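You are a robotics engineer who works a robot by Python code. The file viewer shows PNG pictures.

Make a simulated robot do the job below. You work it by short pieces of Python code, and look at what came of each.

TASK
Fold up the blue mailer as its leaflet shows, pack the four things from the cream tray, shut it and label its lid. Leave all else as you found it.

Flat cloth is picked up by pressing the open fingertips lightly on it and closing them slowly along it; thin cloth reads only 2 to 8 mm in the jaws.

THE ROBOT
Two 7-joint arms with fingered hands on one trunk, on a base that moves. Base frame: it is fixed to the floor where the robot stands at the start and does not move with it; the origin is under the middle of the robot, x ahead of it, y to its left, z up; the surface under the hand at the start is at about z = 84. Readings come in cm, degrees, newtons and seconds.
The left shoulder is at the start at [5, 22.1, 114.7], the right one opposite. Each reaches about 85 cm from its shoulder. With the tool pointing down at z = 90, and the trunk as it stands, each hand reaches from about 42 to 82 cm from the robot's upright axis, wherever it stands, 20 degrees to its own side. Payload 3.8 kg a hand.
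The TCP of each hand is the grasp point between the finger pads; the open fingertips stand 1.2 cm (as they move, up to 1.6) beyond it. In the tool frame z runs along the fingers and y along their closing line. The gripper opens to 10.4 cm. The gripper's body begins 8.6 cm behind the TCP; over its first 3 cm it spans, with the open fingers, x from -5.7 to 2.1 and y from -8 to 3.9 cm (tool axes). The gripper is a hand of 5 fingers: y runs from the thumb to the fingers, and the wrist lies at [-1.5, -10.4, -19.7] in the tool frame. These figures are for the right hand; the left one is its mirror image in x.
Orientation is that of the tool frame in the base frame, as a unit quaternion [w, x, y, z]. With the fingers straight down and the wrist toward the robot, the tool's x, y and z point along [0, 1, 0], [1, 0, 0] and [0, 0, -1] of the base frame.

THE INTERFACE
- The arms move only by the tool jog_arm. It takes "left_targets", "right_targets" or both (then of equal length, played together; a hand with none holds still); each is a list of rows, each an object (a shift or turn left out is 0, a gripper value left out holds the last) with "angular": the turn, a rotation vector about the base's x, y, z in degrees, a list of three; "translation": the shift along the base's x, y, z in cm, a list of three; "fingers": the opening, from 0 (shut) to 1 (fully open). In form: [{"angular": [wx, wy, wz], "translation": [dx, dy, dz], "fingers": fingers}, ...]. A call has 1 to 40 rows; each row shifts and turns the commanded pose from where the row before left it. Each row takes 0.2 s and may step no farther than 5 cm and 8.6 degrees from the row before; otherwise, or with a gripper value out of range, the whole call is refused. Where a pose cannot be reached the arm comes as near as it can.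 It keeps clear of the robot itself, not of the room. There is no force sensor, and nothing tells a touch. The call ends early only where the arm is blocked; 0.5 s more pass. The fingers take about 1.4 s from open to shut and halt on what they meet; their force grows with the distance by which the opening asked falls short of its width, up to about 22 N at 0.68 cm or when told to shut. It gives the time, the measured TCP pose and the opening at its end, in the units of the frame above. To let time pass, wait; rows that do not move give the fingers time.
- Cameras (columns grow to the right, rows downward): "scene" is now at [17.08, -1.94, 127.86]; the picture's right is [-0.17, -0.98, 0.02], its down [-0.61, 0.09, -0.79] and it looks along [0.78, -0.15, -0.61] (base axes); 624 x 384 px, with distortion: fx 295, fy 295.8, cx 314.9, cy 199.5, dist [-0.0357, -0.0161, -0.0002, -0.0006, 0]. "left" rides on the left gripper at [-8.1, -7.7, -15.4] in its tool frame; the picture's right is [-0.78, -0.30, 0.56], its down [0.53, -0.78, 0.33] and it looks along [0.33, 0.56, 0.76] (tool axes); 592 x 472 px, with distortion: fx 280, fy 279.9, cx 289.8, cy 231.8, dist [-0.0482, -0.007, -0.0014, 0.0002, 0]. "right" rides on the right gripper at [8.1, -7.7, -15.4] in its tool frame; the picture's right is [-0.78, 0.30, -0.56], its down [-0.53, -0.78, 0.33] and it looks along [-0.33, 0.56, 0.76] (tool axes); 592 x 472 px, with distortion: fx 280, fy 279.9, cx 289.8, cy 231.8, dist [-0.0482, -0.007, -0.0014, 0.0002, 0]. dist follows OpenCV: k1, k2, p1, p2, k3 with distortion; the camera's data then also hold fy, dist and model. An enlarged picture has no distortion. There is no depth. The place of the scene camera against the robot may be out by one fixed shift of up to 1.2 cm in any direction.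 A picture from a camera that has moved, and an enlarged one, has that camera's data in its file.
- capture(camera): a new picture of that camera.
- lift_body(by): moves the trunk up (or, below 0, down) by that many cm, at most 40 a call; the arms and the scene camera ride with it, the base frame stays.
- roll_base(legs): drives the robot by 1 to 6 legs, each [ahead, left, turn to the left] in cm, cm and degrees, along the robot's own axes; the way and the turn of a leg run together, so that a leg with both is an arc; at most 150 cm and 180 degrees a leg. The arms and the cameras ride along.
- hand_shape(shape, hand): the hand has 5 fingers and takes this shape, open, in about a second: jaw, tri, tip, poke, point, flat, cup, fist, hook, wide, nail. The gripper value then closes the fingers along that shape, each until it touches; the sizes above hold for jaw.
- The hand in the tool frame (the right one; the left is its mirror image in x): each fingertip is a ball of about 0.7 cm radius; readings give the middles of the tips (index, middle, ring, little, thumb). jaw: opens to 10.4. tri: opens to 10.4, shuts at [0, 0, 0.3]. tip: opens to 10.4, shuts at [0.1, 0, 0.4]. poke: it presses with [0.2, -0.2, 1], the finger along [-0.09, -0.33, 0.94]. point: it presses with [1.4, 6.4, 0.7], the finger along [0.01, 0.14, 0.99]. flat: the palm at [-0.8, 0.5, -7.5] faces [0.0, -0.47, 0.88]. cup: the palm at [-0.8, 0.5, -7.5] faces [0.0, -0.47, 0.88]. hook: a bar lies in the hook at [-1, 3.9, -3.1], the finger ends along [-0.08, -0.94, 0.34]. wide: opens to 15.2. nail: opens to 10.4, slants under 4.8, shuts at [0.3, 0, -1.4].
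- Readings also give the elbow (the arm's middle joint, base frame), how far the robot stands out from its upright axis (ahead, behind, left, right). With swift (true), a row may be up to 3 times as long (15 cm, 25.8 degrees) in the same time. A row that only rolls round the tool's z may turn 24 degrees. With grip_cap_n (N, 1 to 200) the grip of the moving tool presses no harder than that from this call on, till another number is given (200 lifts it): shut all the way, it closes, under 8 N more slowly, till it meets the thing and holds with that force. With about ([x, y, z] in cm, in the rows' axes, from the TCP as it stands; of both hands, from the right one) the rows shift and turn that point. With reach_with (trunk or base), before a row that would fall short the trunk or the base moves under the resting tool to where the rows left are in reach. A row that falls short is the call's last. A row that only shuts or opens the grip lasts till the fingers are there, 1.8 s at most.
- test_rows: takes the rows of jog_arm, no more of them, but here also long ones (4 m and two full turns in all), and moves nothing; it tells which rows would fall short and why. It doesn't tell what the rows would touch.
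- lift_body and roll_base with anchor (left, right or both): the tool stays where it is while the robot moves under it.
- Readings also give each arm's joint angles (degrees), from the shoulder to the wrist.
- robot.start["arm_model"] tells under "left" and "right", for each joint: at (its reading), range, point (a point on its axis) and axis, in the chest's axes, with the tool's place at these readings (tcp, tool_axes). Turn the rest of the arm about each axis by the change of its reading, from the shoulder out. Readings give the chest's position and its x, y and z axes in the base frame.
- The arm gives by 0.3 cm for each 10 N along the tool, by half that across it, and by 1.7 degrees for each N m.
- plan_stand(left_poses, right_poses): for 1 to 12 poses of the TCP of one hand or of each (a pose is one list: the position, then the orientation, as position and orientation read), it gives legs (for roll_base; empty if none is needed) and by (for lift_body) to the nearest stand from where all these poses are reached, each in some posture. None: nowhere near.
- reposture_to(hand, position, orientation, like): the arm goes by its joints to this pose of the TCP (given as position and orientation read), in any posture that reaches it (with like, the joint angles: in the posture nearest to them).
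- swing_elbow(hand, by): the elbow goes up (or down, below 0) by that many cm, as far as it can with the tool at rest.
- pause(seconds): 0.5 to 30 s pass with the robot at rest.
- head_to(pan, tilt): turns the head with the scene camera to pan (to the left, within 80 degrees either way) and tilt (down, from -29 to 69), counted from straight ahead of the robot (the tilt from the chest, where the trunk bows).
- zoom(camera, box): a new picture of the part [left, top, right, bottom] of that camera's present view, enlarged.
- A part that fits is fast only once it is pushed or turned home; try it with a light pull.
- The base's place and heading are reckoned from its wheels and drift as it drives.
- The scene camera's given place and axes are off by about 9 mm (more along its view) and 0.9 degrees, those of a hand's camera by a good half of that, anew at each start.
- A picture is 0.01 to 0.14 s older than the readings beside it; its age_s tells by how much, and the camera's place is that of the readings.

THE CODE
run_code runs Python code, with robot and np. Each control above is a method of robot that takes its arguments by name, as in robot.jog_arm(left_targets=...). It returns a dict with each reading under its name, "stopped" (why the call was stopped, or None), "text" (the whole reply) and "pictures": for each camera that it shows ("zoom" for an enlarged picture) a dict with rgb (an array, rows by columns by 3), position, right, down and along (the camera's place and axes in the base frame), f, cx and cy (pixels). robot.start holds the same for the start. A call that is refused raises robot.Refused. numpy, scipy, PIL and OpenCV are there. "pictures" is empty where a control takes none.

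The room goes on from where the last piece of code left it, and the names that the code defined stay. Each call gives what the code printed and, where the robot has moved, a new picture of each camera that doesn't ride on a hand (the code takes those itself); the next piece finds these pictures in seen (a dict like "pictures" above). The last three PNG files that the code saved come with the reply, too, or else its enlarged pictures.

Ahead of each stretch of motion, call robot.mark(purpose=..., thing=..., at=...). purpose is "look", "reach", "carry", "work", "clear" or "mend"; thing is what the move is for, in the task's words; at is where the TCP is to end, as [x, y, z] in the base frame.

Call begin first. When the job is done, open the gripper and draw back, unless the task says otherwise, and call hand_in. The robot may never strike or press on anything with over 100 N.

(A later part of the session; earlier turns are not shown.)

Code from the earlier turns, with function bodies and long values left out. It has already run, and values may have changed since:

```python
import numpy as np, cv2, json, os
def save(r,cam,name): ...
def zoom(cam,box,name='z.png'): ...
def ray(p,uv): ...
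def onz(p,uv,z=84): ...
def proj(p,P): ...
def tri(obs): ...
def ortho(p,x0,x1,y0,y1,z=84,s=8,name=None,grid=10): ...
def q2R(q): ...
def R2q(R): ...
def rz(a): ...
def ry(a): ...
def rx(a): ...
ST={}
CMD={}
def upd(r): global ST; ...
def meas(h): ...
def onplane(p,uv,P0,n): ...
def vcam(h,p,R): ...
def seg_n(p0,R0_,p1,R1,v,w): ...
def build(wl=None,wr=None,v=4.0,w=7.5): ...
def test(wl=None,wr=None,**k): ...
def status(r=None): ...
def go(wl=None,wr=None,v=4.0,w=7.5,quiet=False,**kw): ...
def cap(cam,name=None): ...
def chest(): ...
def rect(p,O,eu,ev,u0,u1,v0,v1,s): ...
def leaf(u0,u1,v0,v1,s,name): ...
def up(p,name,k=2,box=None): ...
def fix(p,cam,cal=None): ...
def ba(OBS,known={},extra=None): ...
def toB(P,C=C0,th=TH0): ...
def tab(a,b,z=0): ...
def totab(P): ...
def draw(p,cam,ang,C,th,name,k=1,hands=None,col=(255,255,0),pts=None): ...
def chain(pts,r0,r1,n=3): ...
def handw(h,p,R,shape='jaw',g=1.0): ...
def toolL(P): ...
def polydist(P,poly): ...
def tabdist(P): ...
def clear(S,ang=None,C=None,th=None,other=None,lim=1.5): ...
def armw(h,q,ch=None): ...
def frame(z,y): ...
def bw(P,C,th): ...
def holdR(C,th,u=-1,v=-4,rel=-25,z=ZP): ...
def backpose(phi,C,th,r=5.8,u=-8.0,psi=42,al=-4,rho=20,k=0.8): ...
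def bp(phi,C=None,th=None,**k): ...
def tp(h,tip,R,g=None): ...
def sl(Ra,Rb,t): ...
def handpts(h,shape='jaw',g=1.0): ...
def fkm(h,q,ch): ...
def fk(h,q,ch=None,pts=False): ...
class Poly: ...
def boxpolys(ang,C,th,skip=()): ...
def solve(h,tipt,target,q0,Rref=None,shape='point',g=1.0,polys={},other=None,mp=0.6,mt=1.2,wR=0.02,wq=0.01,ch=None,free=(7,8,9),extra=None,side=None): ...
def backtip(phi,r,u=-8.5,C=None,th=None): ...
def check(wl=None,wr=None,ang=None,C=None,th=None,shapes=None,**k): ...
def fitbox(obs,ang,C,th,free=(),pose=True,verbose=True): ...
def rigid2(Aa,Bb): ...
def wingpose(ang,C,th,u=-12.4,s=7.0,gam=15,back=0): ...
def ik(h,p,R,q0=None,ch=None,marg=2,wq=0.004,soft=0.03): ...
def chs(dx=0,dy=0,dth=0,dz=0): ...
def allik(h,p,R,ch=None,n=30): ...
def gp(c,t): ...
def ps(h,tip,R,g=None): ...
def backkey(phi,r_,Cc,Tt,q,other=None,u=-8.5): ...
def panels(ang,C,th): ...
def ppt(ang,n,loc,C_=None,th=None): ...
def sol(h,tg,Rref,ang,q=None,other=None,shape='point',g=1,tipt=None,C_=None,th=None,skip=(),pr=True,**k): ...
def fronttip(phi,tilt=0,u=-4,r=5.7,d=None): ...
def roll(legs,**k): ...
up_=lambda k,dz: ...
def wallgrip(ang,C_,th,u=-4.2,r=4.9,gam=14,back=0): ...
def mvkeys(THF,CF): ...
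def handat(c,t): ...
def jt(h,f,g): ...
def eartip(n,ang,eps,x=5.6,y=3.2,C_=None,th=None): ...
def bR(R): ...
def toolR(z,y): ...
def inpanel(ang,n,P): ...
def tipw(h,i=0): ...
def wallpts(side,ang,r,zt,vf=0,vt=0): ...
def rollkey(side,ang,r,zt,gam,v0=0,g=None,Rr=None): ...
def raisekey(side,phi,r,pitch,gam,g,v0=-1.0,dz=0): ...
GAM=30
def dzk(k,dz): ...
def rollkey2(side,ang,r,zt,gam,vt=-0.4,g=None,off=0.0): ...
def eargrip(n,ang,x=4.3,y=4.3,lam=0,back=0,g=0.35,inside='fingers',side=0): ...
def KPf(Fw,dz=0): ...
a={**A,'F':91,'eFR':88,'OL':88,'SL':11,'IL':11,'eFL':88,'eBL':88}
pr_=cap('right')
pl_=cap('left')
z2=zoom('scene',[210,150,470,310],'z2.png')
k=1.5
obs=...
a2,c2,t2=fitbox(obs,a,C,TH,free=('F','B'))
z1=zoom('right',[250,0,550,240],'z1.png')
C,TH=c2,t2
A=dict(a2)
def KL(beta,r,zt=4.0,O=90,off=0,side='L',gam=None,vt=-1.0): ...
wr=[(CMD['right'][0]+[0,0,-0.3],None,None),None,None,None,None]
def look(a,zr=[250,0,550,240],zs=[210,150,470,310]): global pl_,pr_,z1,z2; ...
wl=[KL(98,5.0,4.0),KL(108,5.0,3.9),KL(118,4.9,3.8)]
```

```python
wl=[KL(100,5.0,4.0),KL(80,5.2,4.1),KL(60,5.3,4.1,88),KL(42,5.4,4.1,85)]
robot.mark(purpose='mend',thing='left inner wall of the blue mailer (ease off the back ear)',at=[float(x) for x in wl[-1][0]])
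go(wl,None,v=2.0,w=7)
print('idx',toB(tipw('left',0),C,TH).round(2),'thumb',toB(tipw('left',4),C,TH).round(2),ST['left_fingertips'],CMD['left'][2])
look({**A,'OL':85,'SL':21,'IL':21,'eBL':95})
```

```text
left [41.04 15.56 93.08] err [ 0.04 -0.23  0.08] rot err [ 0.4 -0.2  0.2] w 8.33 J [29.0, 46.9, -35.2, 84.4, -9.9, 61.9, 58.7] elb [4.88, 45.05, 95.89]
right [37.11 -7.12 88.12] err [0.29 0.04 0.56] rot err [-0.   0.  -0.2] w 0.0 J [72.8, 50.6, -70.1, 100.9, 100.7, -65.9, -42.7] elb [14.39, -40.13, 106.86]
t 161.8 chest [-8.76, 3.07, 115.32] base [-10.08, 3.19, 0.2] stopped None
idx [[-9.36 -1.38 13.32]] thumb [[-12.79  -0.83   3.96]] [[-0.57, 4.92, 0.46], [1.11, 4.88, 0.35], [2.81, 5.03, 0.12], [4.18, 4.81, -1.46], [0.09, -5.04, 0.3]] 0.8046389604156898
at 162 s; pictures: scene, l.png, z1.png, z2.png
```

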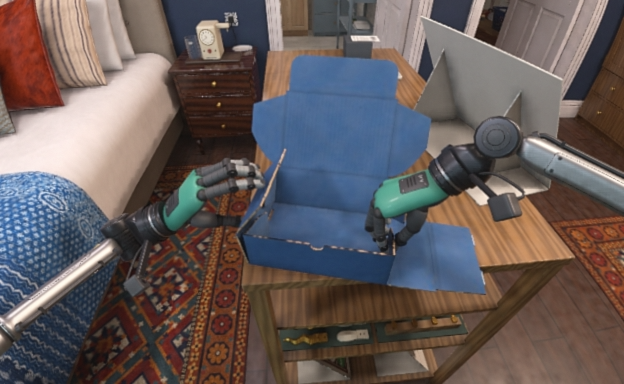

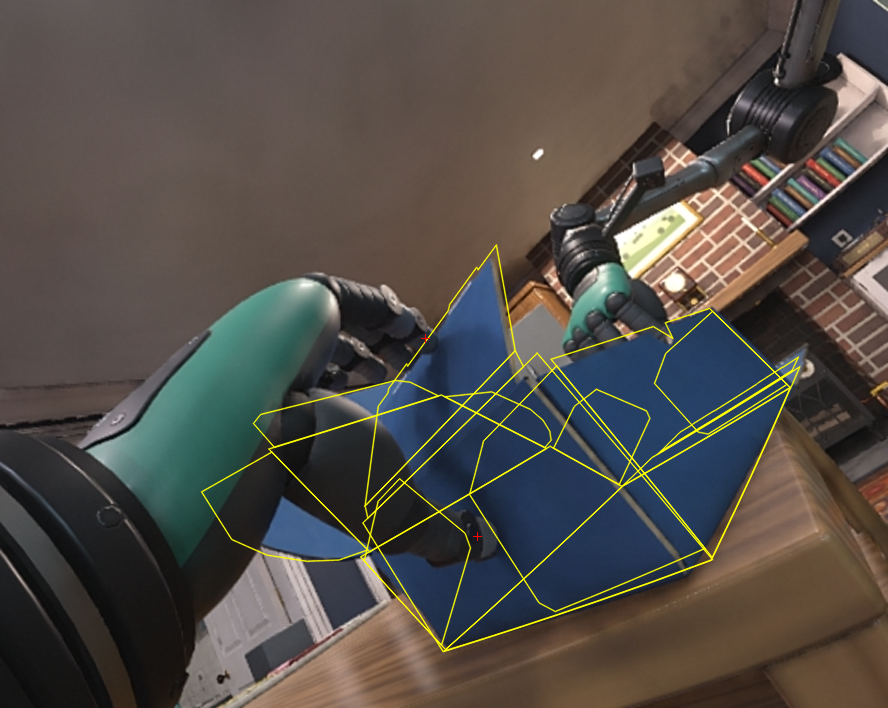

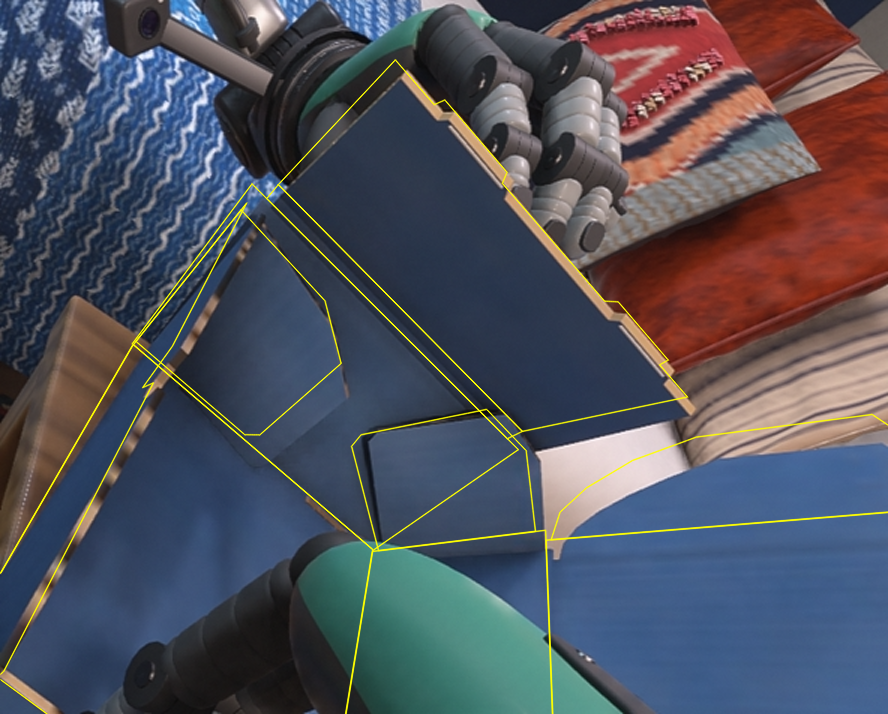

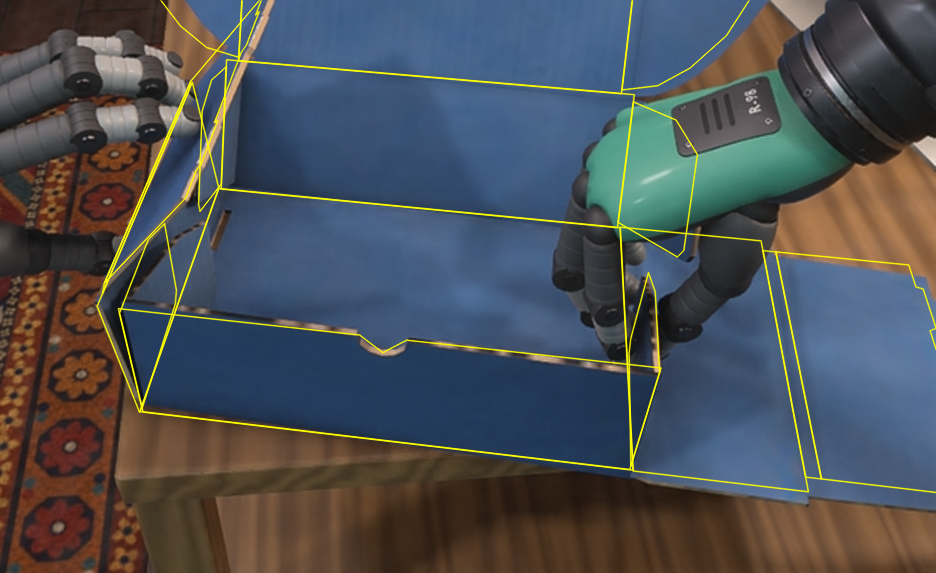

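```python
k=1.5
obs=[('scene',z2,[(n,i,(u/k,v/k)) for n,i,(u,v) in [('F',6,(658,369)),('F',2,(127,302)),('bot',1,(632,472)),('bot',3,(232,187)),('OR',2,(805,499)),('B',3,(240,63)),('eBR',2,(692,259))]]),
     ('right',z1,[(n,i,(u/k,v/k)) for n,i,(u,v) in [('bot',3,(381,556)),('B',3,(553,553)),('F',2,(262,224)),('eFL',3,(348,395)),('eFL',2,(255,467)),('eBL',3,(503,417)),('eBL',2,(372,438))]])]
a2,c2,t2=fitbox(obs,{**A,'eFL':100},C,TH,free=('F','B','eFL','eBL','eBR'))
a2.update({'OL':83,'SL':22,'IL':22})
draw(z2,'scene',a2,c2,t2,'z2.png',k=1.5);draw(z1,'right',a2,c2,t2,'z1.png',k=1.5);draw(pr_,'right',a2,c2,t2,'r.png',k=1.5)
```

```text
C [41.26  3.74 84.25] th -97.0 {'B': np.float64(57.8), 'L': -3, 'F': np.float64(92.7), 'eBR': np.float64(69.7), 'eFR': 88, 'eBL': np.float64(89.9), 'eFL': np.float64(99.6), 'OL': 87, 'SL': 12, 'IL': 12} res [ 0.1 -0.  -0.1 -0.4  0.   0.1 -0.1 -0.3  0.2  0.1  0.1 -0.5  0.  -0.3 -0.1  0.4  0.  -0.2 -0.  -0.3 -0.3  0.1  0.1 -0.1 -0.2 -0.   0.1  0. ]
at 162 s; pictures: z2.png, z1.png, r.png
```

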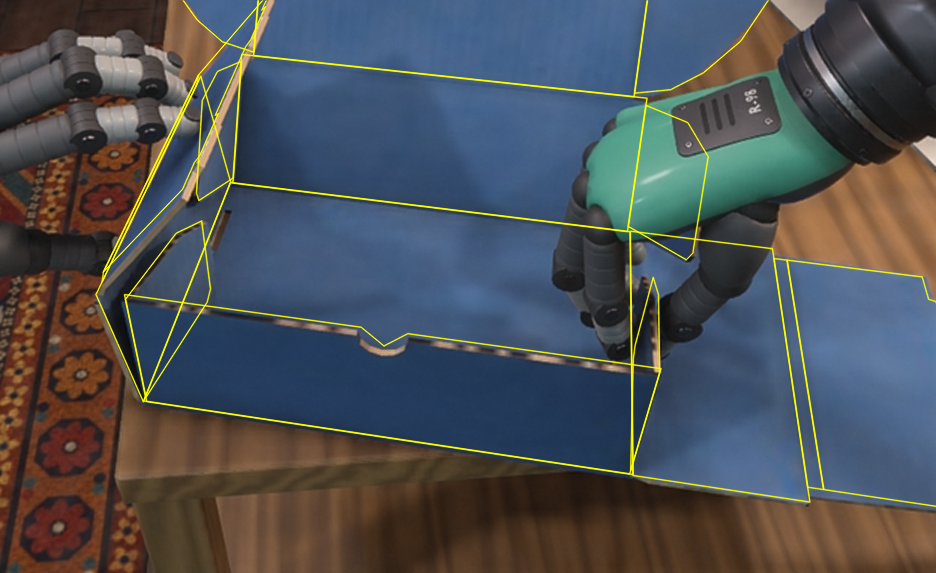

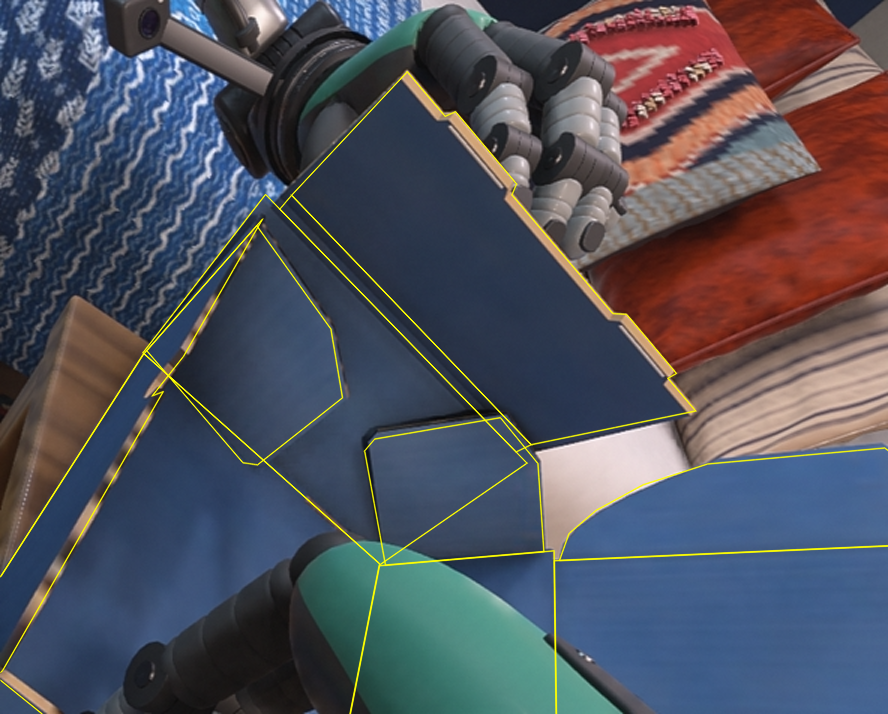

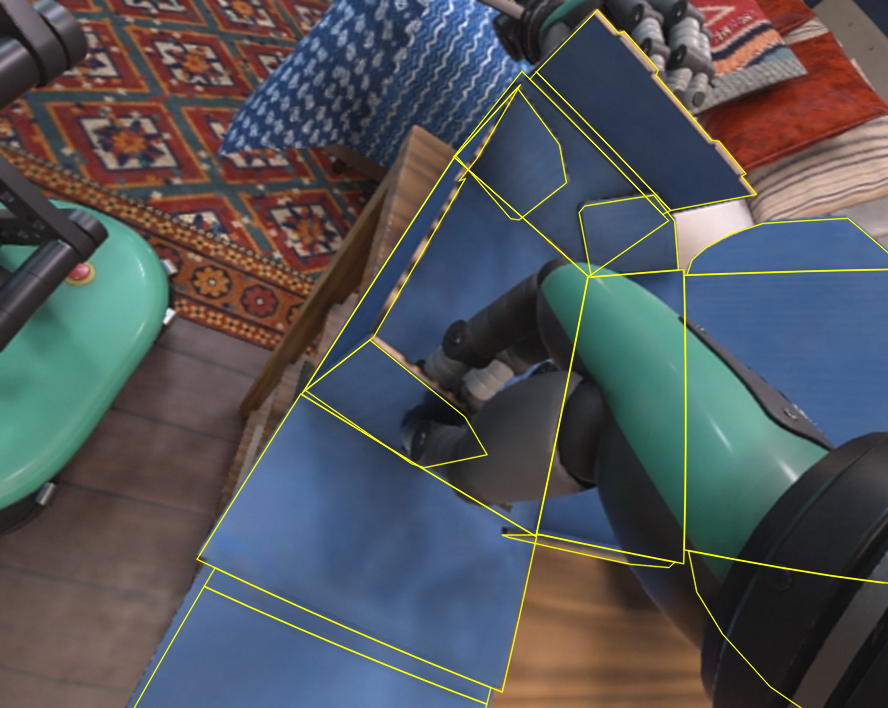

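```python
C,TH=c2,t2;A={k:float(v) for k,v in a2.items()}
LHW=np.vstack([handw('left',*meas('left'),'jaw',0.8),armw('left',np.array(ST['left_joint angles']))])
LAM=20
def KPb(Bw,dz=0,g=0.0,back=0):
    k=eargrip('eBR',{**A,'B':Bw,'eBR':70+(Bw-58)*0.45},x=5.0,y=4.3,lam=LAM,g=g,back=back);return (k[0]+[0,0,dz],k[1],g)
q=None
for Bw in (58,66,75,84,92):
    a={**A,'B':Bw,'eBR':70+(Bw-58)*0.45,'F':76,'L':0};k=KPb(Bw)
    q,e1,e2=ik('right',k[0],k[1],q);W=np.vstack([handw('right',k[0],k[1],'jaw',0.03),armw('right',q)]);print(Bw,toB(k[0],C,TH).round(1),q.round(0),round(e1,2),clear(W,a,C,TH,LHW,lim=2.5))
kb=KPb(58,g=0.3);kb0=KPb(58,g=0.3,back=4.4);print(toB(kb0[0],C,TH),toB(CMD['right'][0],C,TH))
R0=CMD['right'][1];p0=CMD['right'][0]
wr=[(p0+[0,0,0.9],R0,0.0),(p0+[0,0,1.3],R0,0.25,3),(bw([12.3,-2.6,8.4],C,TH),sl(R0,kb[1],0.2),0.3),(bw([12.9,0.8,11.0],C,TH),sl(R0,kb[1],0.65),0.3),kb0,kb]
check(None,wr,{**A,'F':78},C,TH,lim=1.0)
test(None,wr+[KPb(b) for b in (66,75,84,92)])
```

```text
58 [[13.3  6.1  6.1]] [ 79.  28. -64.  51. 115. -94. -77.] 0.01 B:0.8(lit9) eBR:0.0(lit9) L:1.0(lit9) WR:1.1(lit8)
66 [[13.   5.2  5.9]] [ 76.  37. -63.  69. 111. -83. -71.] 0.0 B:0.8(lit9) eBR:0.0(lit9) L:1.0(lit9) WR:1.0(lit8)
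75 [[12.7  4.2  5.4]] [ 73.  44. -63.  85. 104. -72. -65.] 0.0 B:0.8(lit9) eBR:0.0(lit9) L:1.0(lit9) WR:1.0(lit8)
84 [[12.3  3.3  4.8]] [ 70.  50. -64.  98.  95. -62. -58.] 0.0 B:0.8(lit9) eBR:0.0(lit9) L:0.9(lit9) WR:1.0(lit8)
92 [[12.   2.7  4.1]] [ 67.  55. -65. 107.  84. -53. -50.] 0.0 B:0.7(lit9) eFR:2.2(idx2) eBR:0.0(lit9) L:0.9(lit8) WR:0.9(lit8)
[[13.84  7.12 10.37]] [[11.35 -3.08  3.31]]
0 right [36.8 -7.2 88.5]  eFR:-0.5(thumb9)
1 right [36.8 -7.2 88.6]  eFR:-0.1(thumb9)
2 right [36.8 -7.2 88.7]  eFR:0.3(thumb9)
3 right [36.8 -7.2 88.9]  eFR:0.8(thumb9)
10 right [ 45.7 -10.2  90.4] [ 80.  29. -66.  51. 117. -93. -77.] 
19 rows: every row is in reach
right fingertips at the last pose, as now bent (base frame): [[41.7, -8.1, 87.7], [43.7, -8.1, 88.5], [45.1, -8.5, 89.5], [45.9, -8.6, 91.3], [42.5, -9.3, 88.2]]
at 162 s; pictures: scene
```

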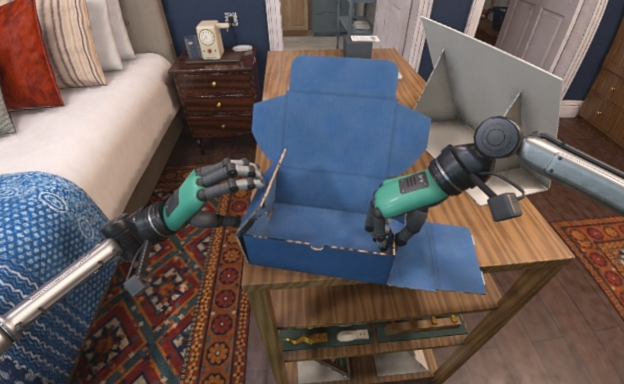

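```python
LAM=24
def KPb(Bw,dz=0,g=0.0,back=0):
    k=eargrip('eBR',{**A,'B':Bw,'eBR':70+(Bw-58)*0.45},x=5.2,y=4.3,lam=LAM,g=g,back=back);return (k[0]+[0,0,dz],k[1],g)
kb=KPb(58,g=0.3);kb0=KPb(58,g=0.3,back=4.2)
wr=[(p0+[0,0,0.8],R0,0.0),(p0+[0,0,1.3],R0,0.25,3),(bw([12.1,-2.6,8.4],C,TH),sl(R0,kb[1],0.2),0.3),(bw([12.9,0.8,11.0],C,TH),sl(R0,kb[1],0.65),0.3),kb0]
robot.mark(purpose='mend',thing='back right ear of the blue mailer (to hold the back wall upright)',at=[float(x) for x in kb[0]])
go(None,wr)
look({**A,'F':76,'eFR':80},zr=[0,0,592,472])
```

```text
left [41.09 15.55 93.07] err [ 0.09 -0.24  0.07] rot err [ 0.3 -0.1  0.1] w 8.52 J [29.0, 46.9, -35.1, 84.6, -9.7, 61.8, 58.8] elb [5.06, 45.32, 95.88]
right [ 46.24 -10.89  94.74] err [0.09 0.06 0.17] rot err [-0.1  0.1 -0.2] w 3.06 J [82.7, 32.3, -64.0, 56.7, 117.1, -92.5, -74.0] elb [20.6, -32.47, 108.99]
t 164.6 chest [-8.88, 2.96, 115.18] base [-10.08, 3.19, 0.2] stopped None
at 165 s; pictures: scene, l.png, z1.png, z2.png
```

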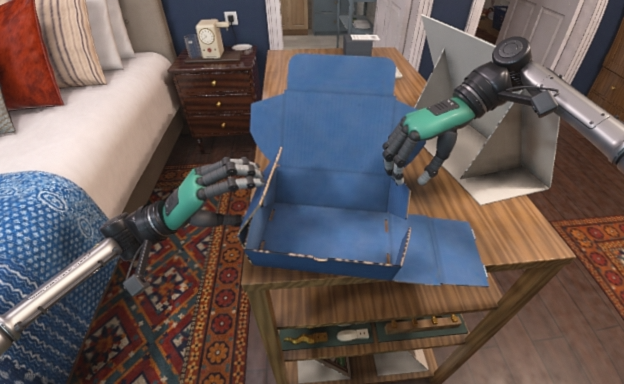

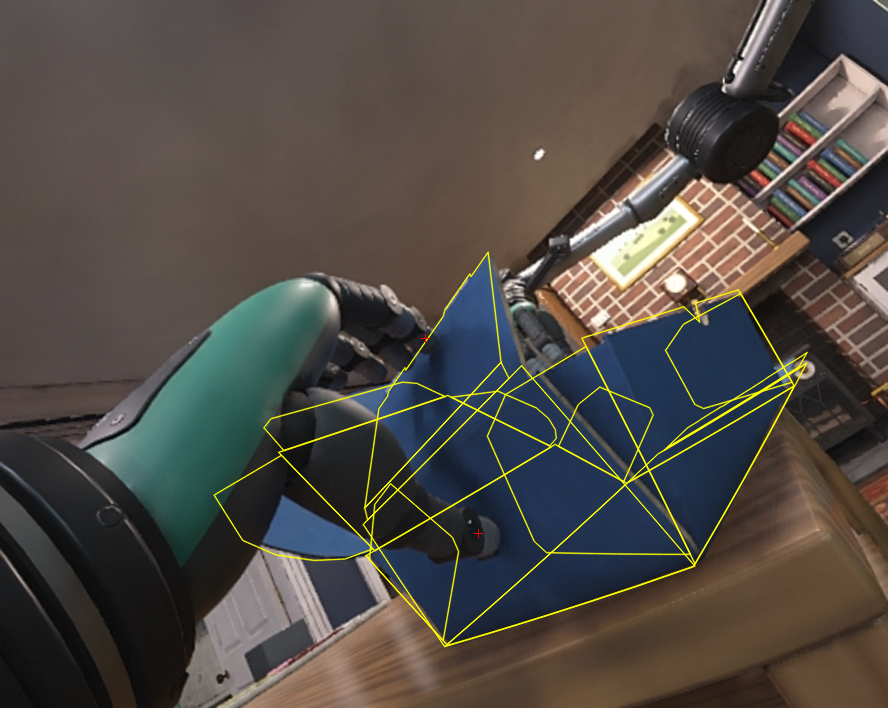

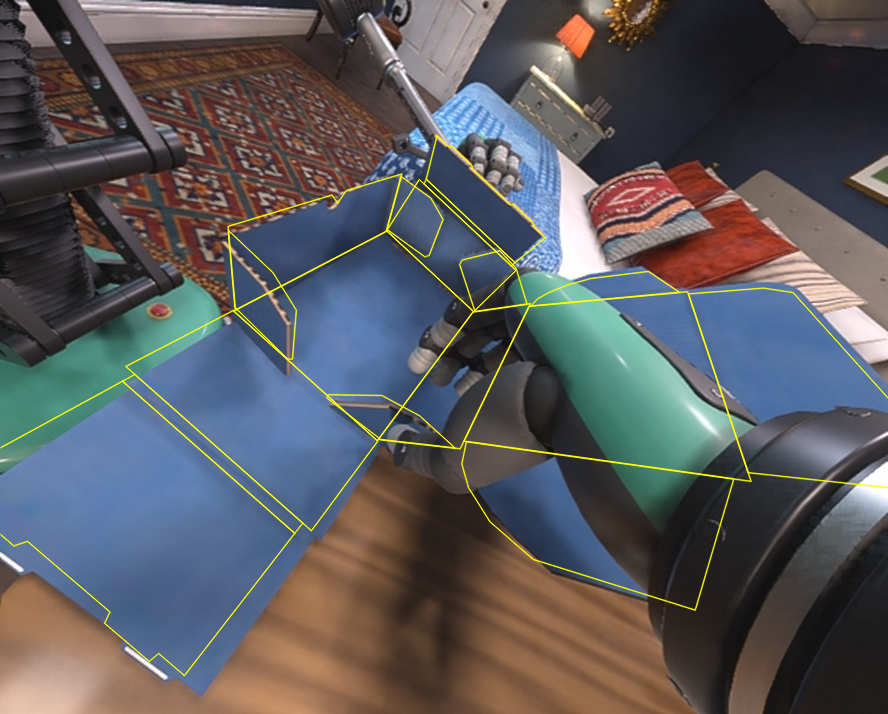

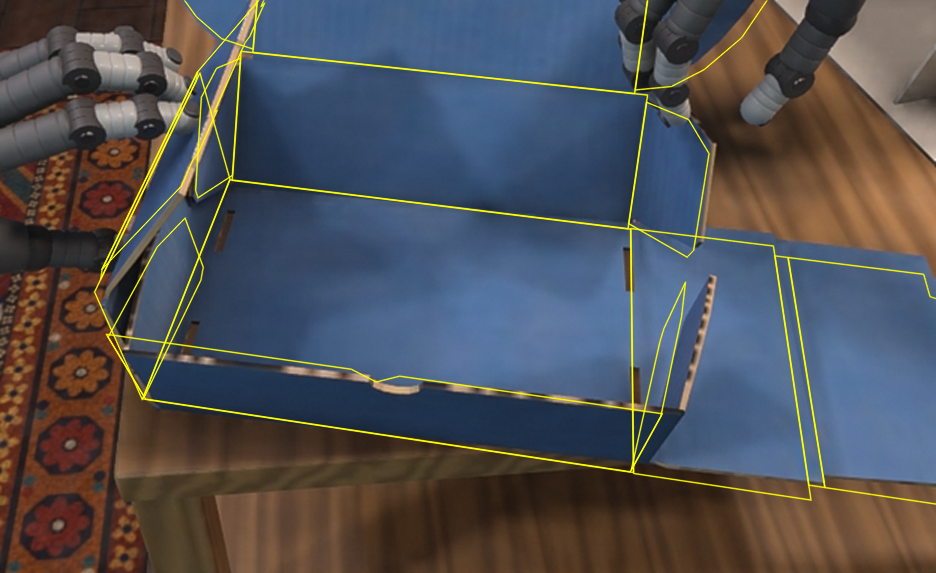

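```python
k=1.5
obs=[('scene',z2,[(n,i,(u/k,v/k)) for n,i,(u,v) in [('F',6,(682,409)),('F',2,(126,349)),('bot',1,(653,461)),('bot',3,(232,188)),('bot',2,(637,222)),('OR',3,(777,232)),('IR',2,(922,256)),('eBR',2,(700,243)),('eBR',3,(711,144)),('eFR',3,(711,277))]])]
a2,c2,t2=fitbox(obs,{**A,'F':75,'eFR':78},C,TH,free=('F','B','eFR','eBR'))
draw(z2,'scene',a2,c2,t2,'z2.png',k=1.5);draw(z1,'right',a2,c2,t2,'z1.png',k=1.5)
```

```text
C [41.39  3.15 84.25] th -94.4 {'B': np.float64(58.8), 'L': -3.0, 'F': np.float64(73.7), 'eBR': np.float64(70.5), 'eFR': np.float64(76.1), 'eBL': 89.9, 'eFL': 99.6, 'OL': 83.0, 'SL': 22.0, 'IL': 22.0} res [ 0.2 -0.  -0.1  0.  -0.  -0.  -0.  -0.3 -0.2 -0.1 -0.2  0.   4.4 12.5 -0.1 -0.1  0.1  0.1  0.  -0.1]
at 165 s; pictures: z2.png, z1.png
```

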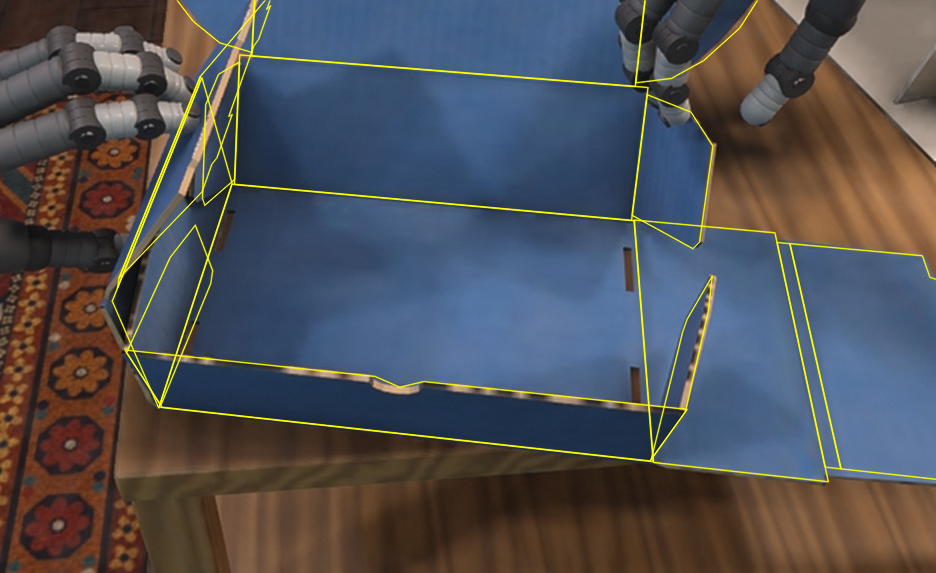

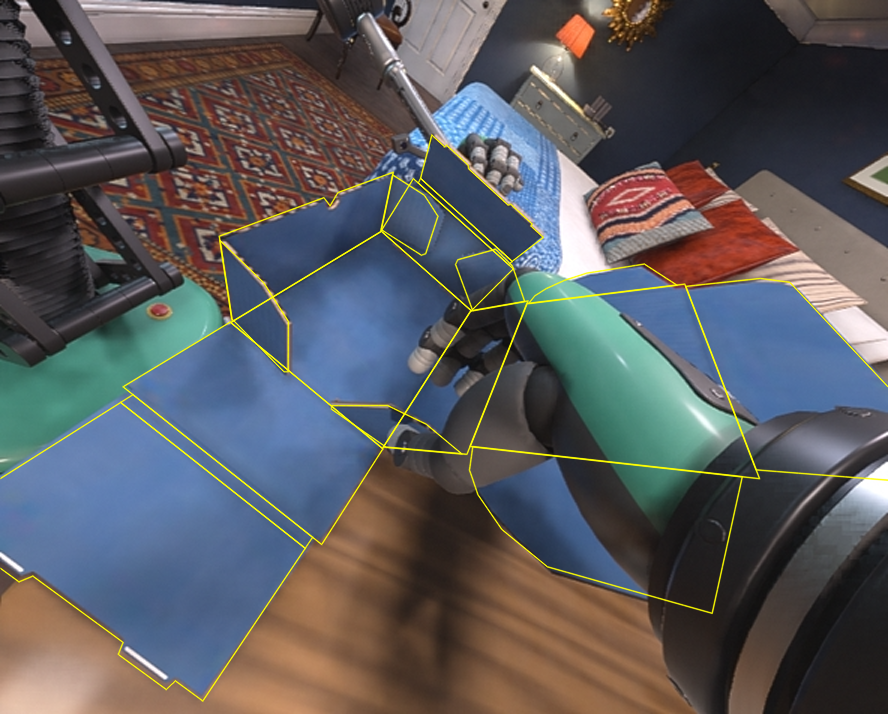

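```python
C,TH=c2,t2;A={k:float(v) for k,v in a2.items()}
kb=KPb(58.5,g=0.3)
wr=[kb,(None,None,0.0)]+[KPb(b) for b in (66,75,84,91)]+[KPb(92.5,-0.75)+(2,)]
robot.mark(purpose='work',thing='back wall of the blue mailer (upright by its right ear)',at=[float(x) for x in wr[-1][0]])
go(None,wr,v=2.5,w=6)
print(ST['right_fingertips'])
look({**A,'B':91,'L':-2,'eBR':86},zr=[0,0,592,472])
```

```text
left [40.98 15.61 93.13] err [-0.02 -0.18  0.13] rot err [ 0.3 -0.2  0. ] w 8.68 J [29.0, 46.9, -35.1, 84.5, -9.8, 61.9, 58.8] elb [5.06, 45.32, 95.88]
right [42.93 -9.02 88.23] err [0.04 0.01 0.66] rot err [-0.1 -0.2  0. ] w 0.0 J [69.7, 57.2, -69.9, 108.4, 84.7, -47.1, -54.7] elb [11.58, -42.07, 106.99]
t 169.1 chest [-8.99, 3.06, 115.21] base [-10.08, 3.19, 0.2] stopped None
[[0.35, 0.55, 0.49], [-1.05, 0.47, 0.31], [-2.76, 0.24, -0.05], [-4.19, 0.33, -1.24], [0.09, -0.64, 0.23]]
at 169 s; pictures: scene, l.png, z1.png, z2.png
```

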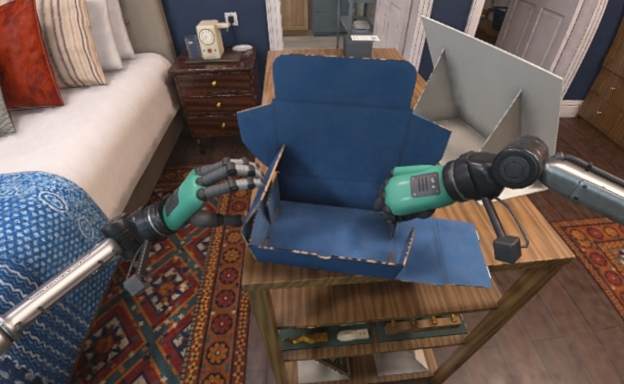

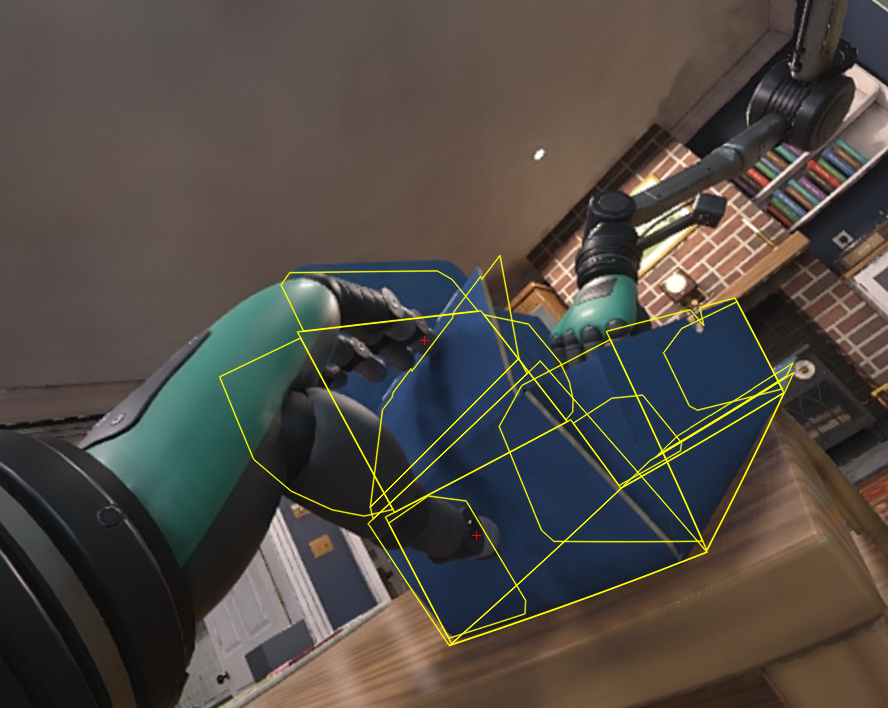

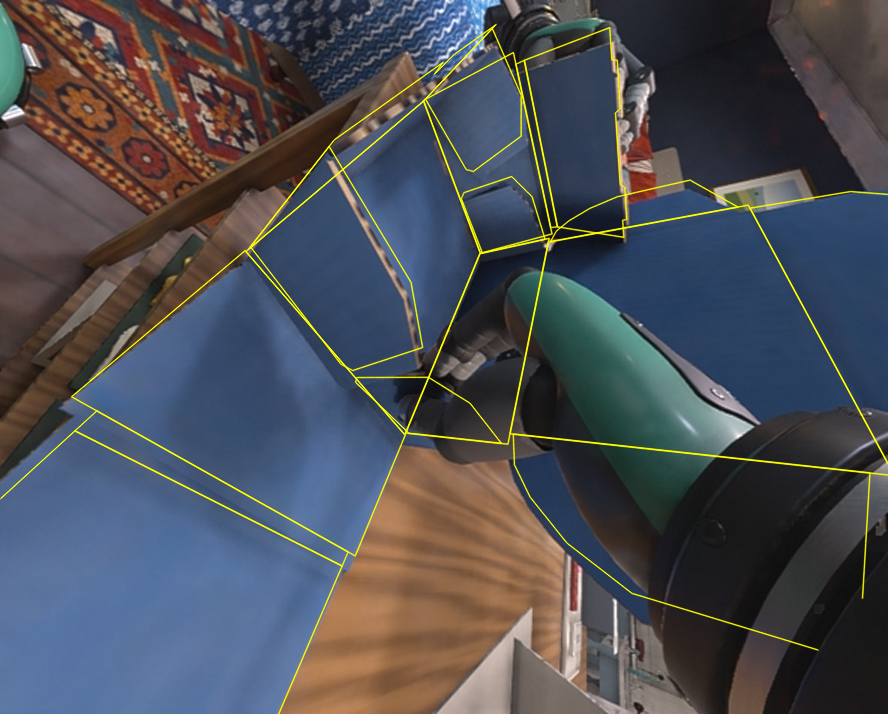

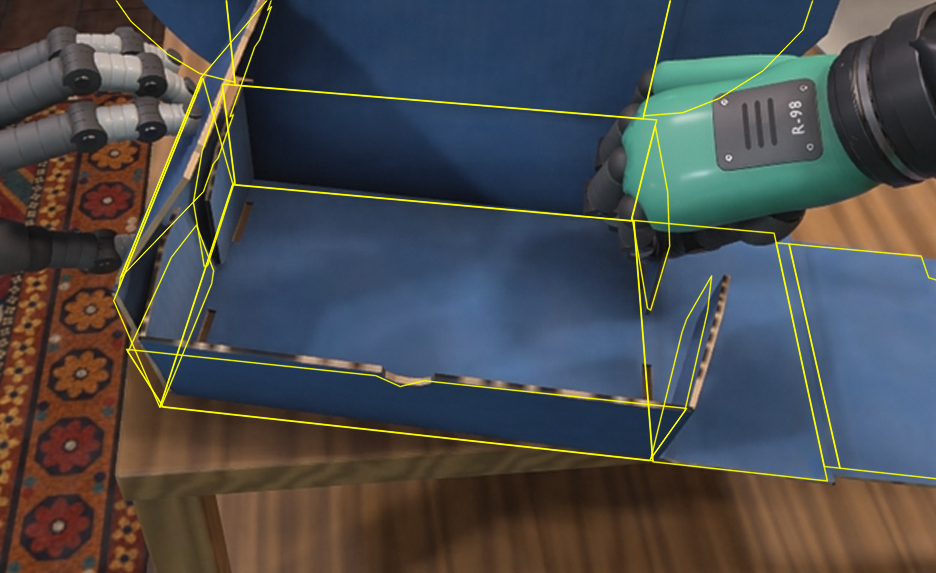

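```python
k=1.5
obs=[('scene',z2,[(n,i,(u/k,v/k)) for n,i,(u,v) in [('F',6,(691,407)),('F',2,(143,336)),('bot',1,(659,461)),('bot',3,(252,178)),('OR',2,(832,482)),('eFR',3,(725,277)),('B',3,(244,80)),('eBL',2,(221,263))]]),
     ('right',z1,[(n,i,(u/k,v/k)) for n,i,(u,v) in [('bot',3,(482,258)),('bot',1,(245,262)),('OR',2,(65,400)),('OR',3,(347,570)),('IL',2,(626,240)),('IL',11,(611,48)),('eFL',2,(478,178))]])]
a2,c2,t2=fitbox(obs,{**A,'B':91,'L':-2,'eBR':86},C,TH,free=('F','B','eFR','eBL','eFL','OL','IL'))
draw(z2,'scene',a2,c2,t2,'z2.png',k=1.5);draw(z1,'right',a2,c2,t2,'z1.png',k=1.5);draw(pl_,'left',a2,c2,t2,'l.png',k=1.5)
```

```text
C [41.93  2.57 84.25] th -96.2 {'B': np.float64(95.2), 'L': -2, 'F': np.float64(72.5), 'eBR': 86, 'eFR': np.float64(74.7), 'eBL': np.float64(90.9), 'eFL': np.float64(92.0), 'OL': np.float64(75.1), 'SL': 22.0, 'IL': np.float64(26.4)} res [-0.   0.  -0.3 -0.1 -0.  -0.2 -0.2 -0.2  0.1 -0.   0.  -0.1 -0.4  0.   0.  -0.1 -0.2  0.6 -0.  -0.2 -0.2  0.2  0.1  0.  -0.2  0.1  0.  -0.6  0.1  0.1]
at 169 s; pictures: z2.png, z1.png, l.png
```

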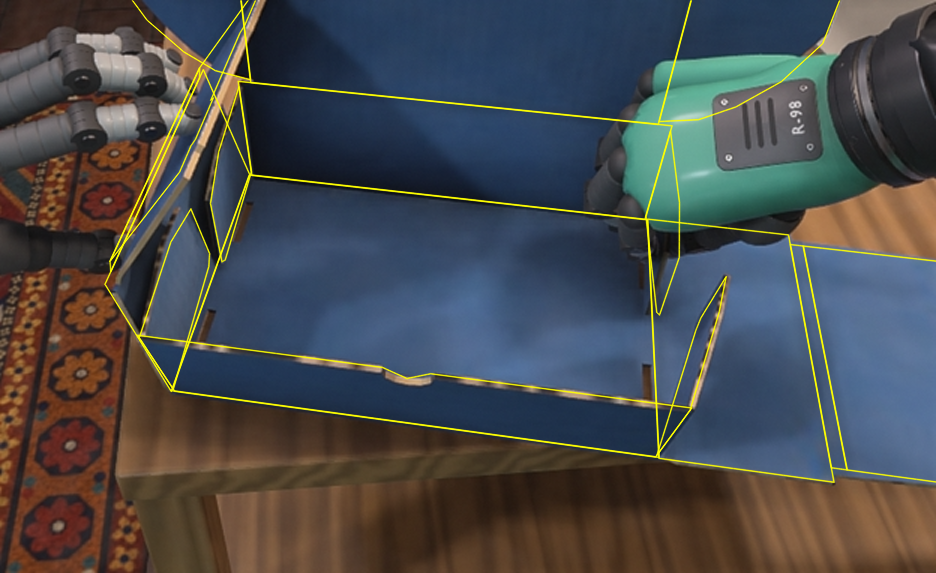

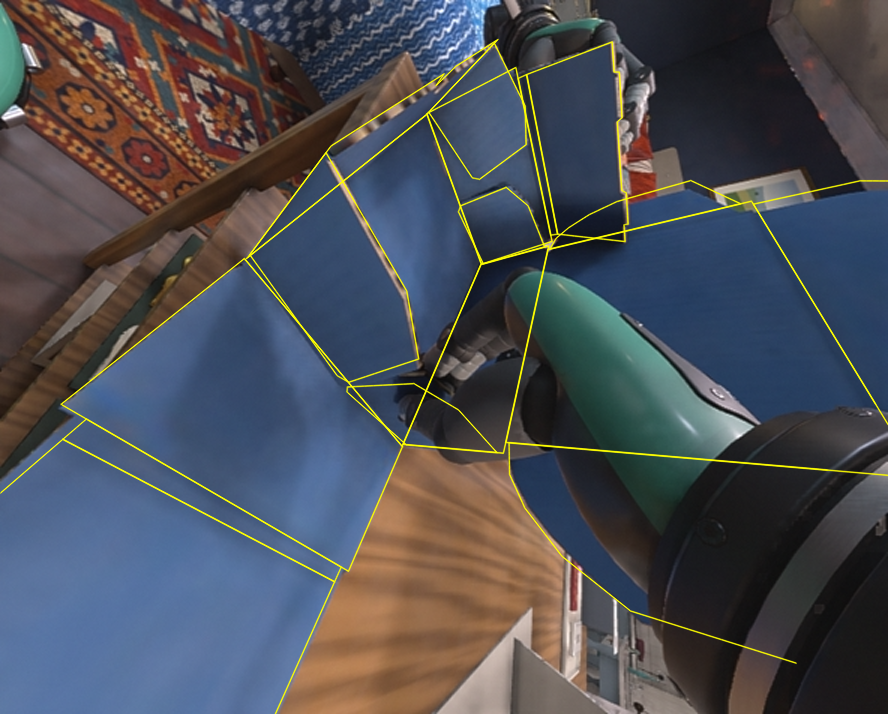

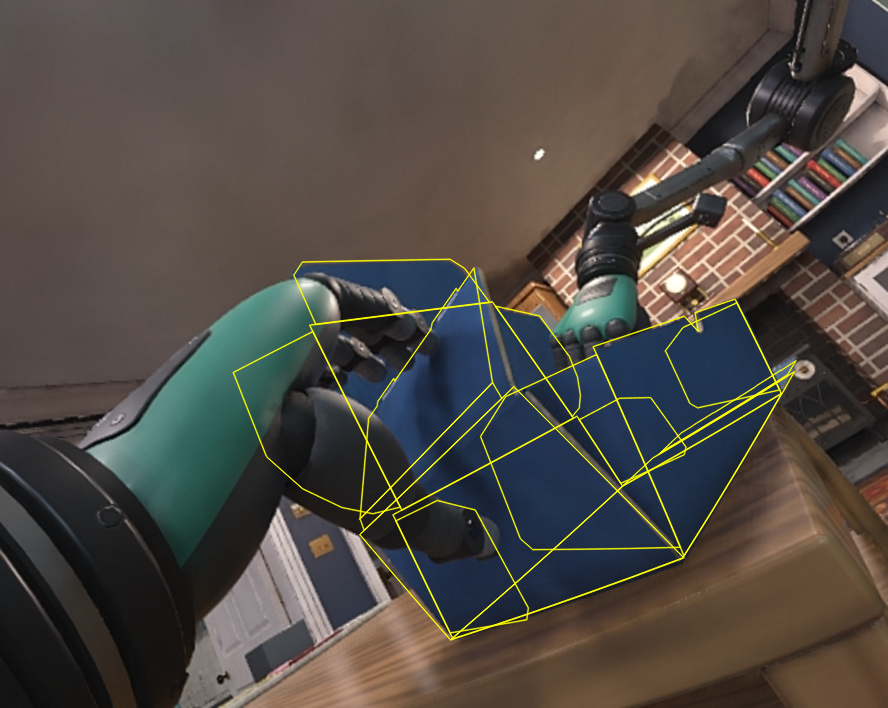

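```python
C,TH=c2,t2;A={k:float(v) for k,v in a2.items()};A.update({'B':93.5,'OL':79,'SL':22,'IL':22})
z1=zoom('right',[300,100,440,210],'z1.png');z2=zoom('scene',[240,120,320,230],'z2.png')
print('idx',inpanel(A,'IL',tipw('left',0)).round(2),'thumb',inpanel(A,'OL',tipw('left',4)).round(2))
```

```text
idx [-2.66  5.45 -0.84] thumb [-2.26  4.46 -1.59]
at 169 s; pictures: z1.png, z2.png
```

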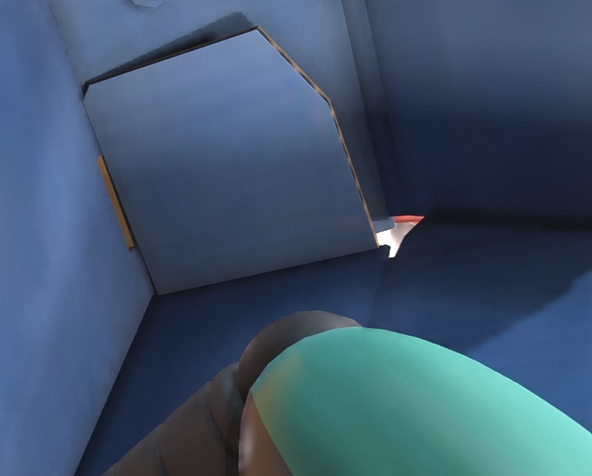

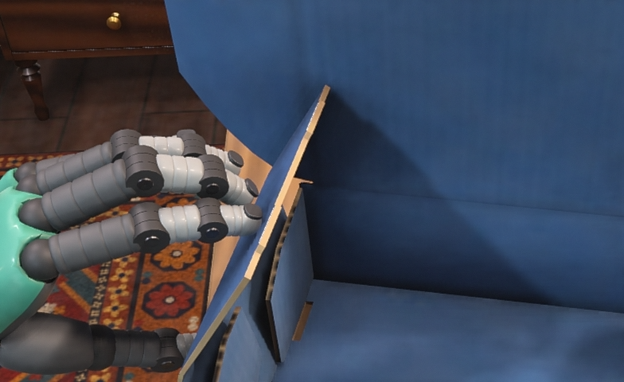

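```python
VT=-2.0
wl=[KL(b,r,zt,O,vt=VT) for b,r,zt,O in [(46,5.4,4.2,85),(56,5.3,4.1,89),(70,5.2,4.0,90),(84,5.1,4.0,90),(97,5.0,4.0,90),(110,5.0,3.9,90)]]
wr=[(CMD['right'][0]+[0,0,0.12],None,None)]+[None]*5
robot.mark(purpose='work',thing='left inner wall of the blue mailer',at=[float(x) for x in wl[-1][0]])
go(wl,wr,v=1.2,w=5)
print('idx',toB(tipw('left',0),C,TH).round(2),'thumb',toB(tipw('left',4),C,TH).round(2),ST['left_fingertips'],CMD['left'][2])
look({**A,'OL':90,'SL':52,'IL':52},zr=[230,0,470,200])
```

```text
left [40.98 12.31 91.27] err [0.07 0.03 1.05] rot err [-1.3 -0.7  0.2] w 5.97 J [58.6, 55.1, -59.2, 94.8, -46.2, 51.2, 90.6] elb [10.7, 47.55, 103.96]
right [42.98 -9.07 88.24] err [ 0.09 -0.04  0.55] rot err [-0.  -0.5 -0.2] w 0.0 J [69.6, 57.2, -69.9, 108.3, 84.5, -47.1, -54.7] elb [11.44, -42.0, 107.34]
t 172.0 chest [-9.2, 3.03, 115.21] base [-10.08, 3.2, 0.2] stopped None
idx [[-5.92 -2.36  8.73]] thumb [[-12.49  -1.85   4.89]] [[-0.45, 4.02, 0.35], [1.21, 3.77, 0.29], [2.84, 3.63, -0.01], [4.36, 3.95, -1.1], [0.05, -3.59, 0.32]] 0.5640735175178733
at 172 s; pictures: scene, l.png, z1.png, z2.png
```

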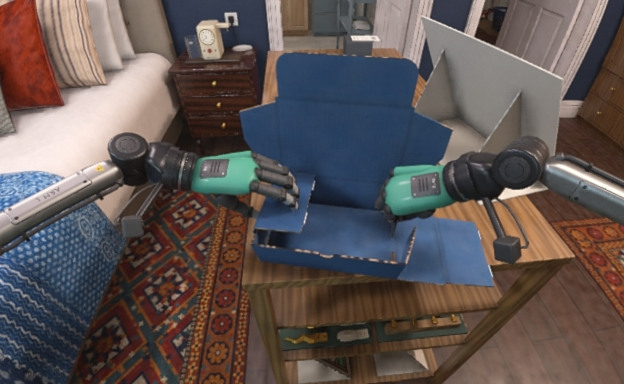

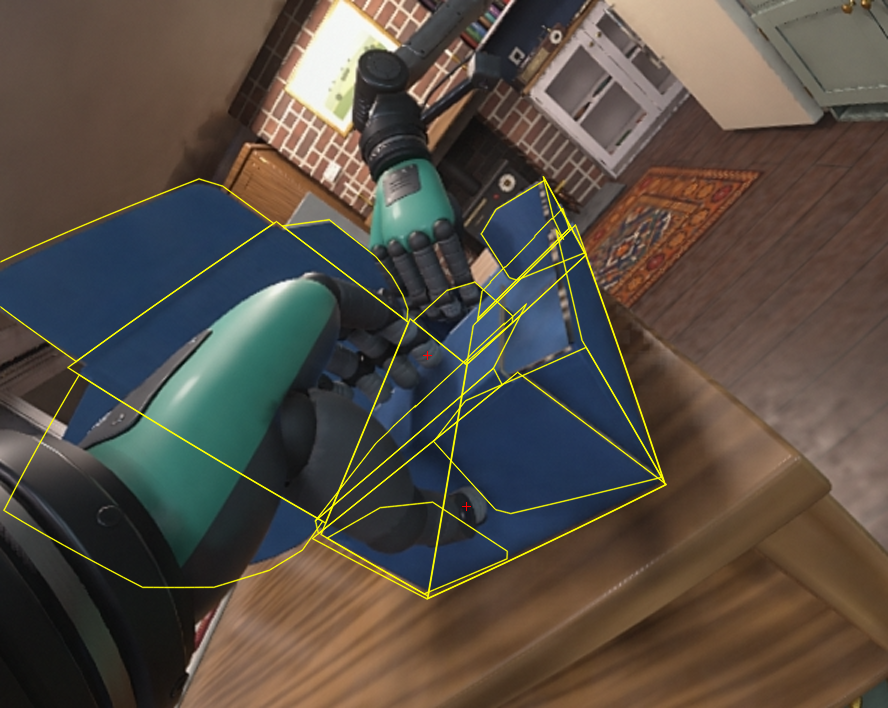

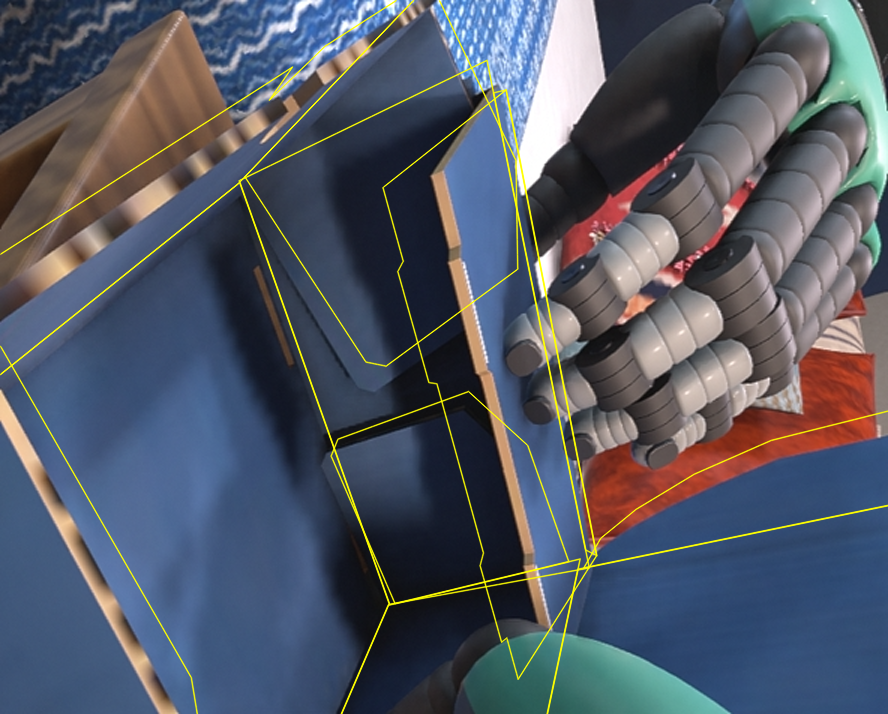

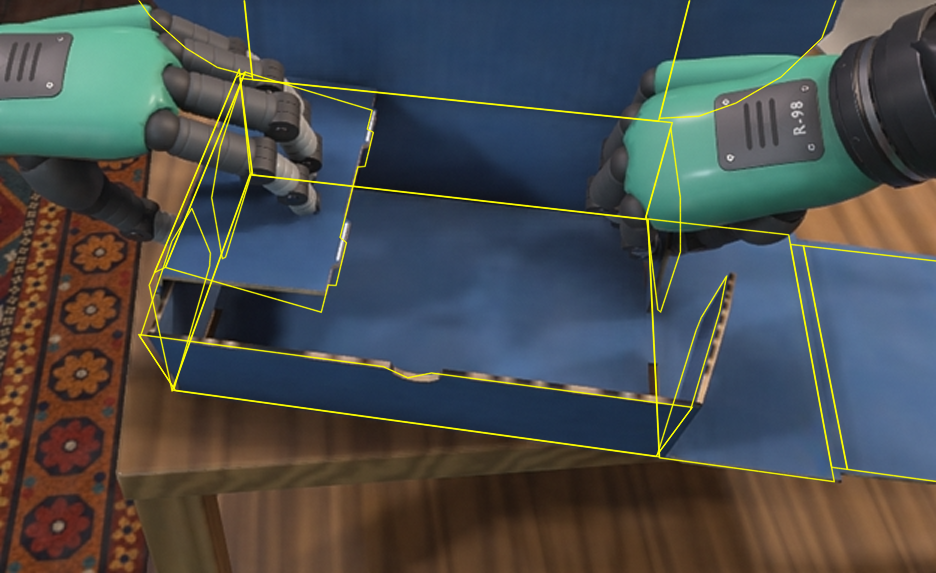

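```python
z1=zoom('left',[290,190,410,300],'z1.png');z2=zoom('scene',[262,160,332,215],'z2.png');z3=zoom('scene',[240,205,320,265],'z3.png')
```

```text
at 172 s; pictures: z1.png, z2.png, z3.png
```

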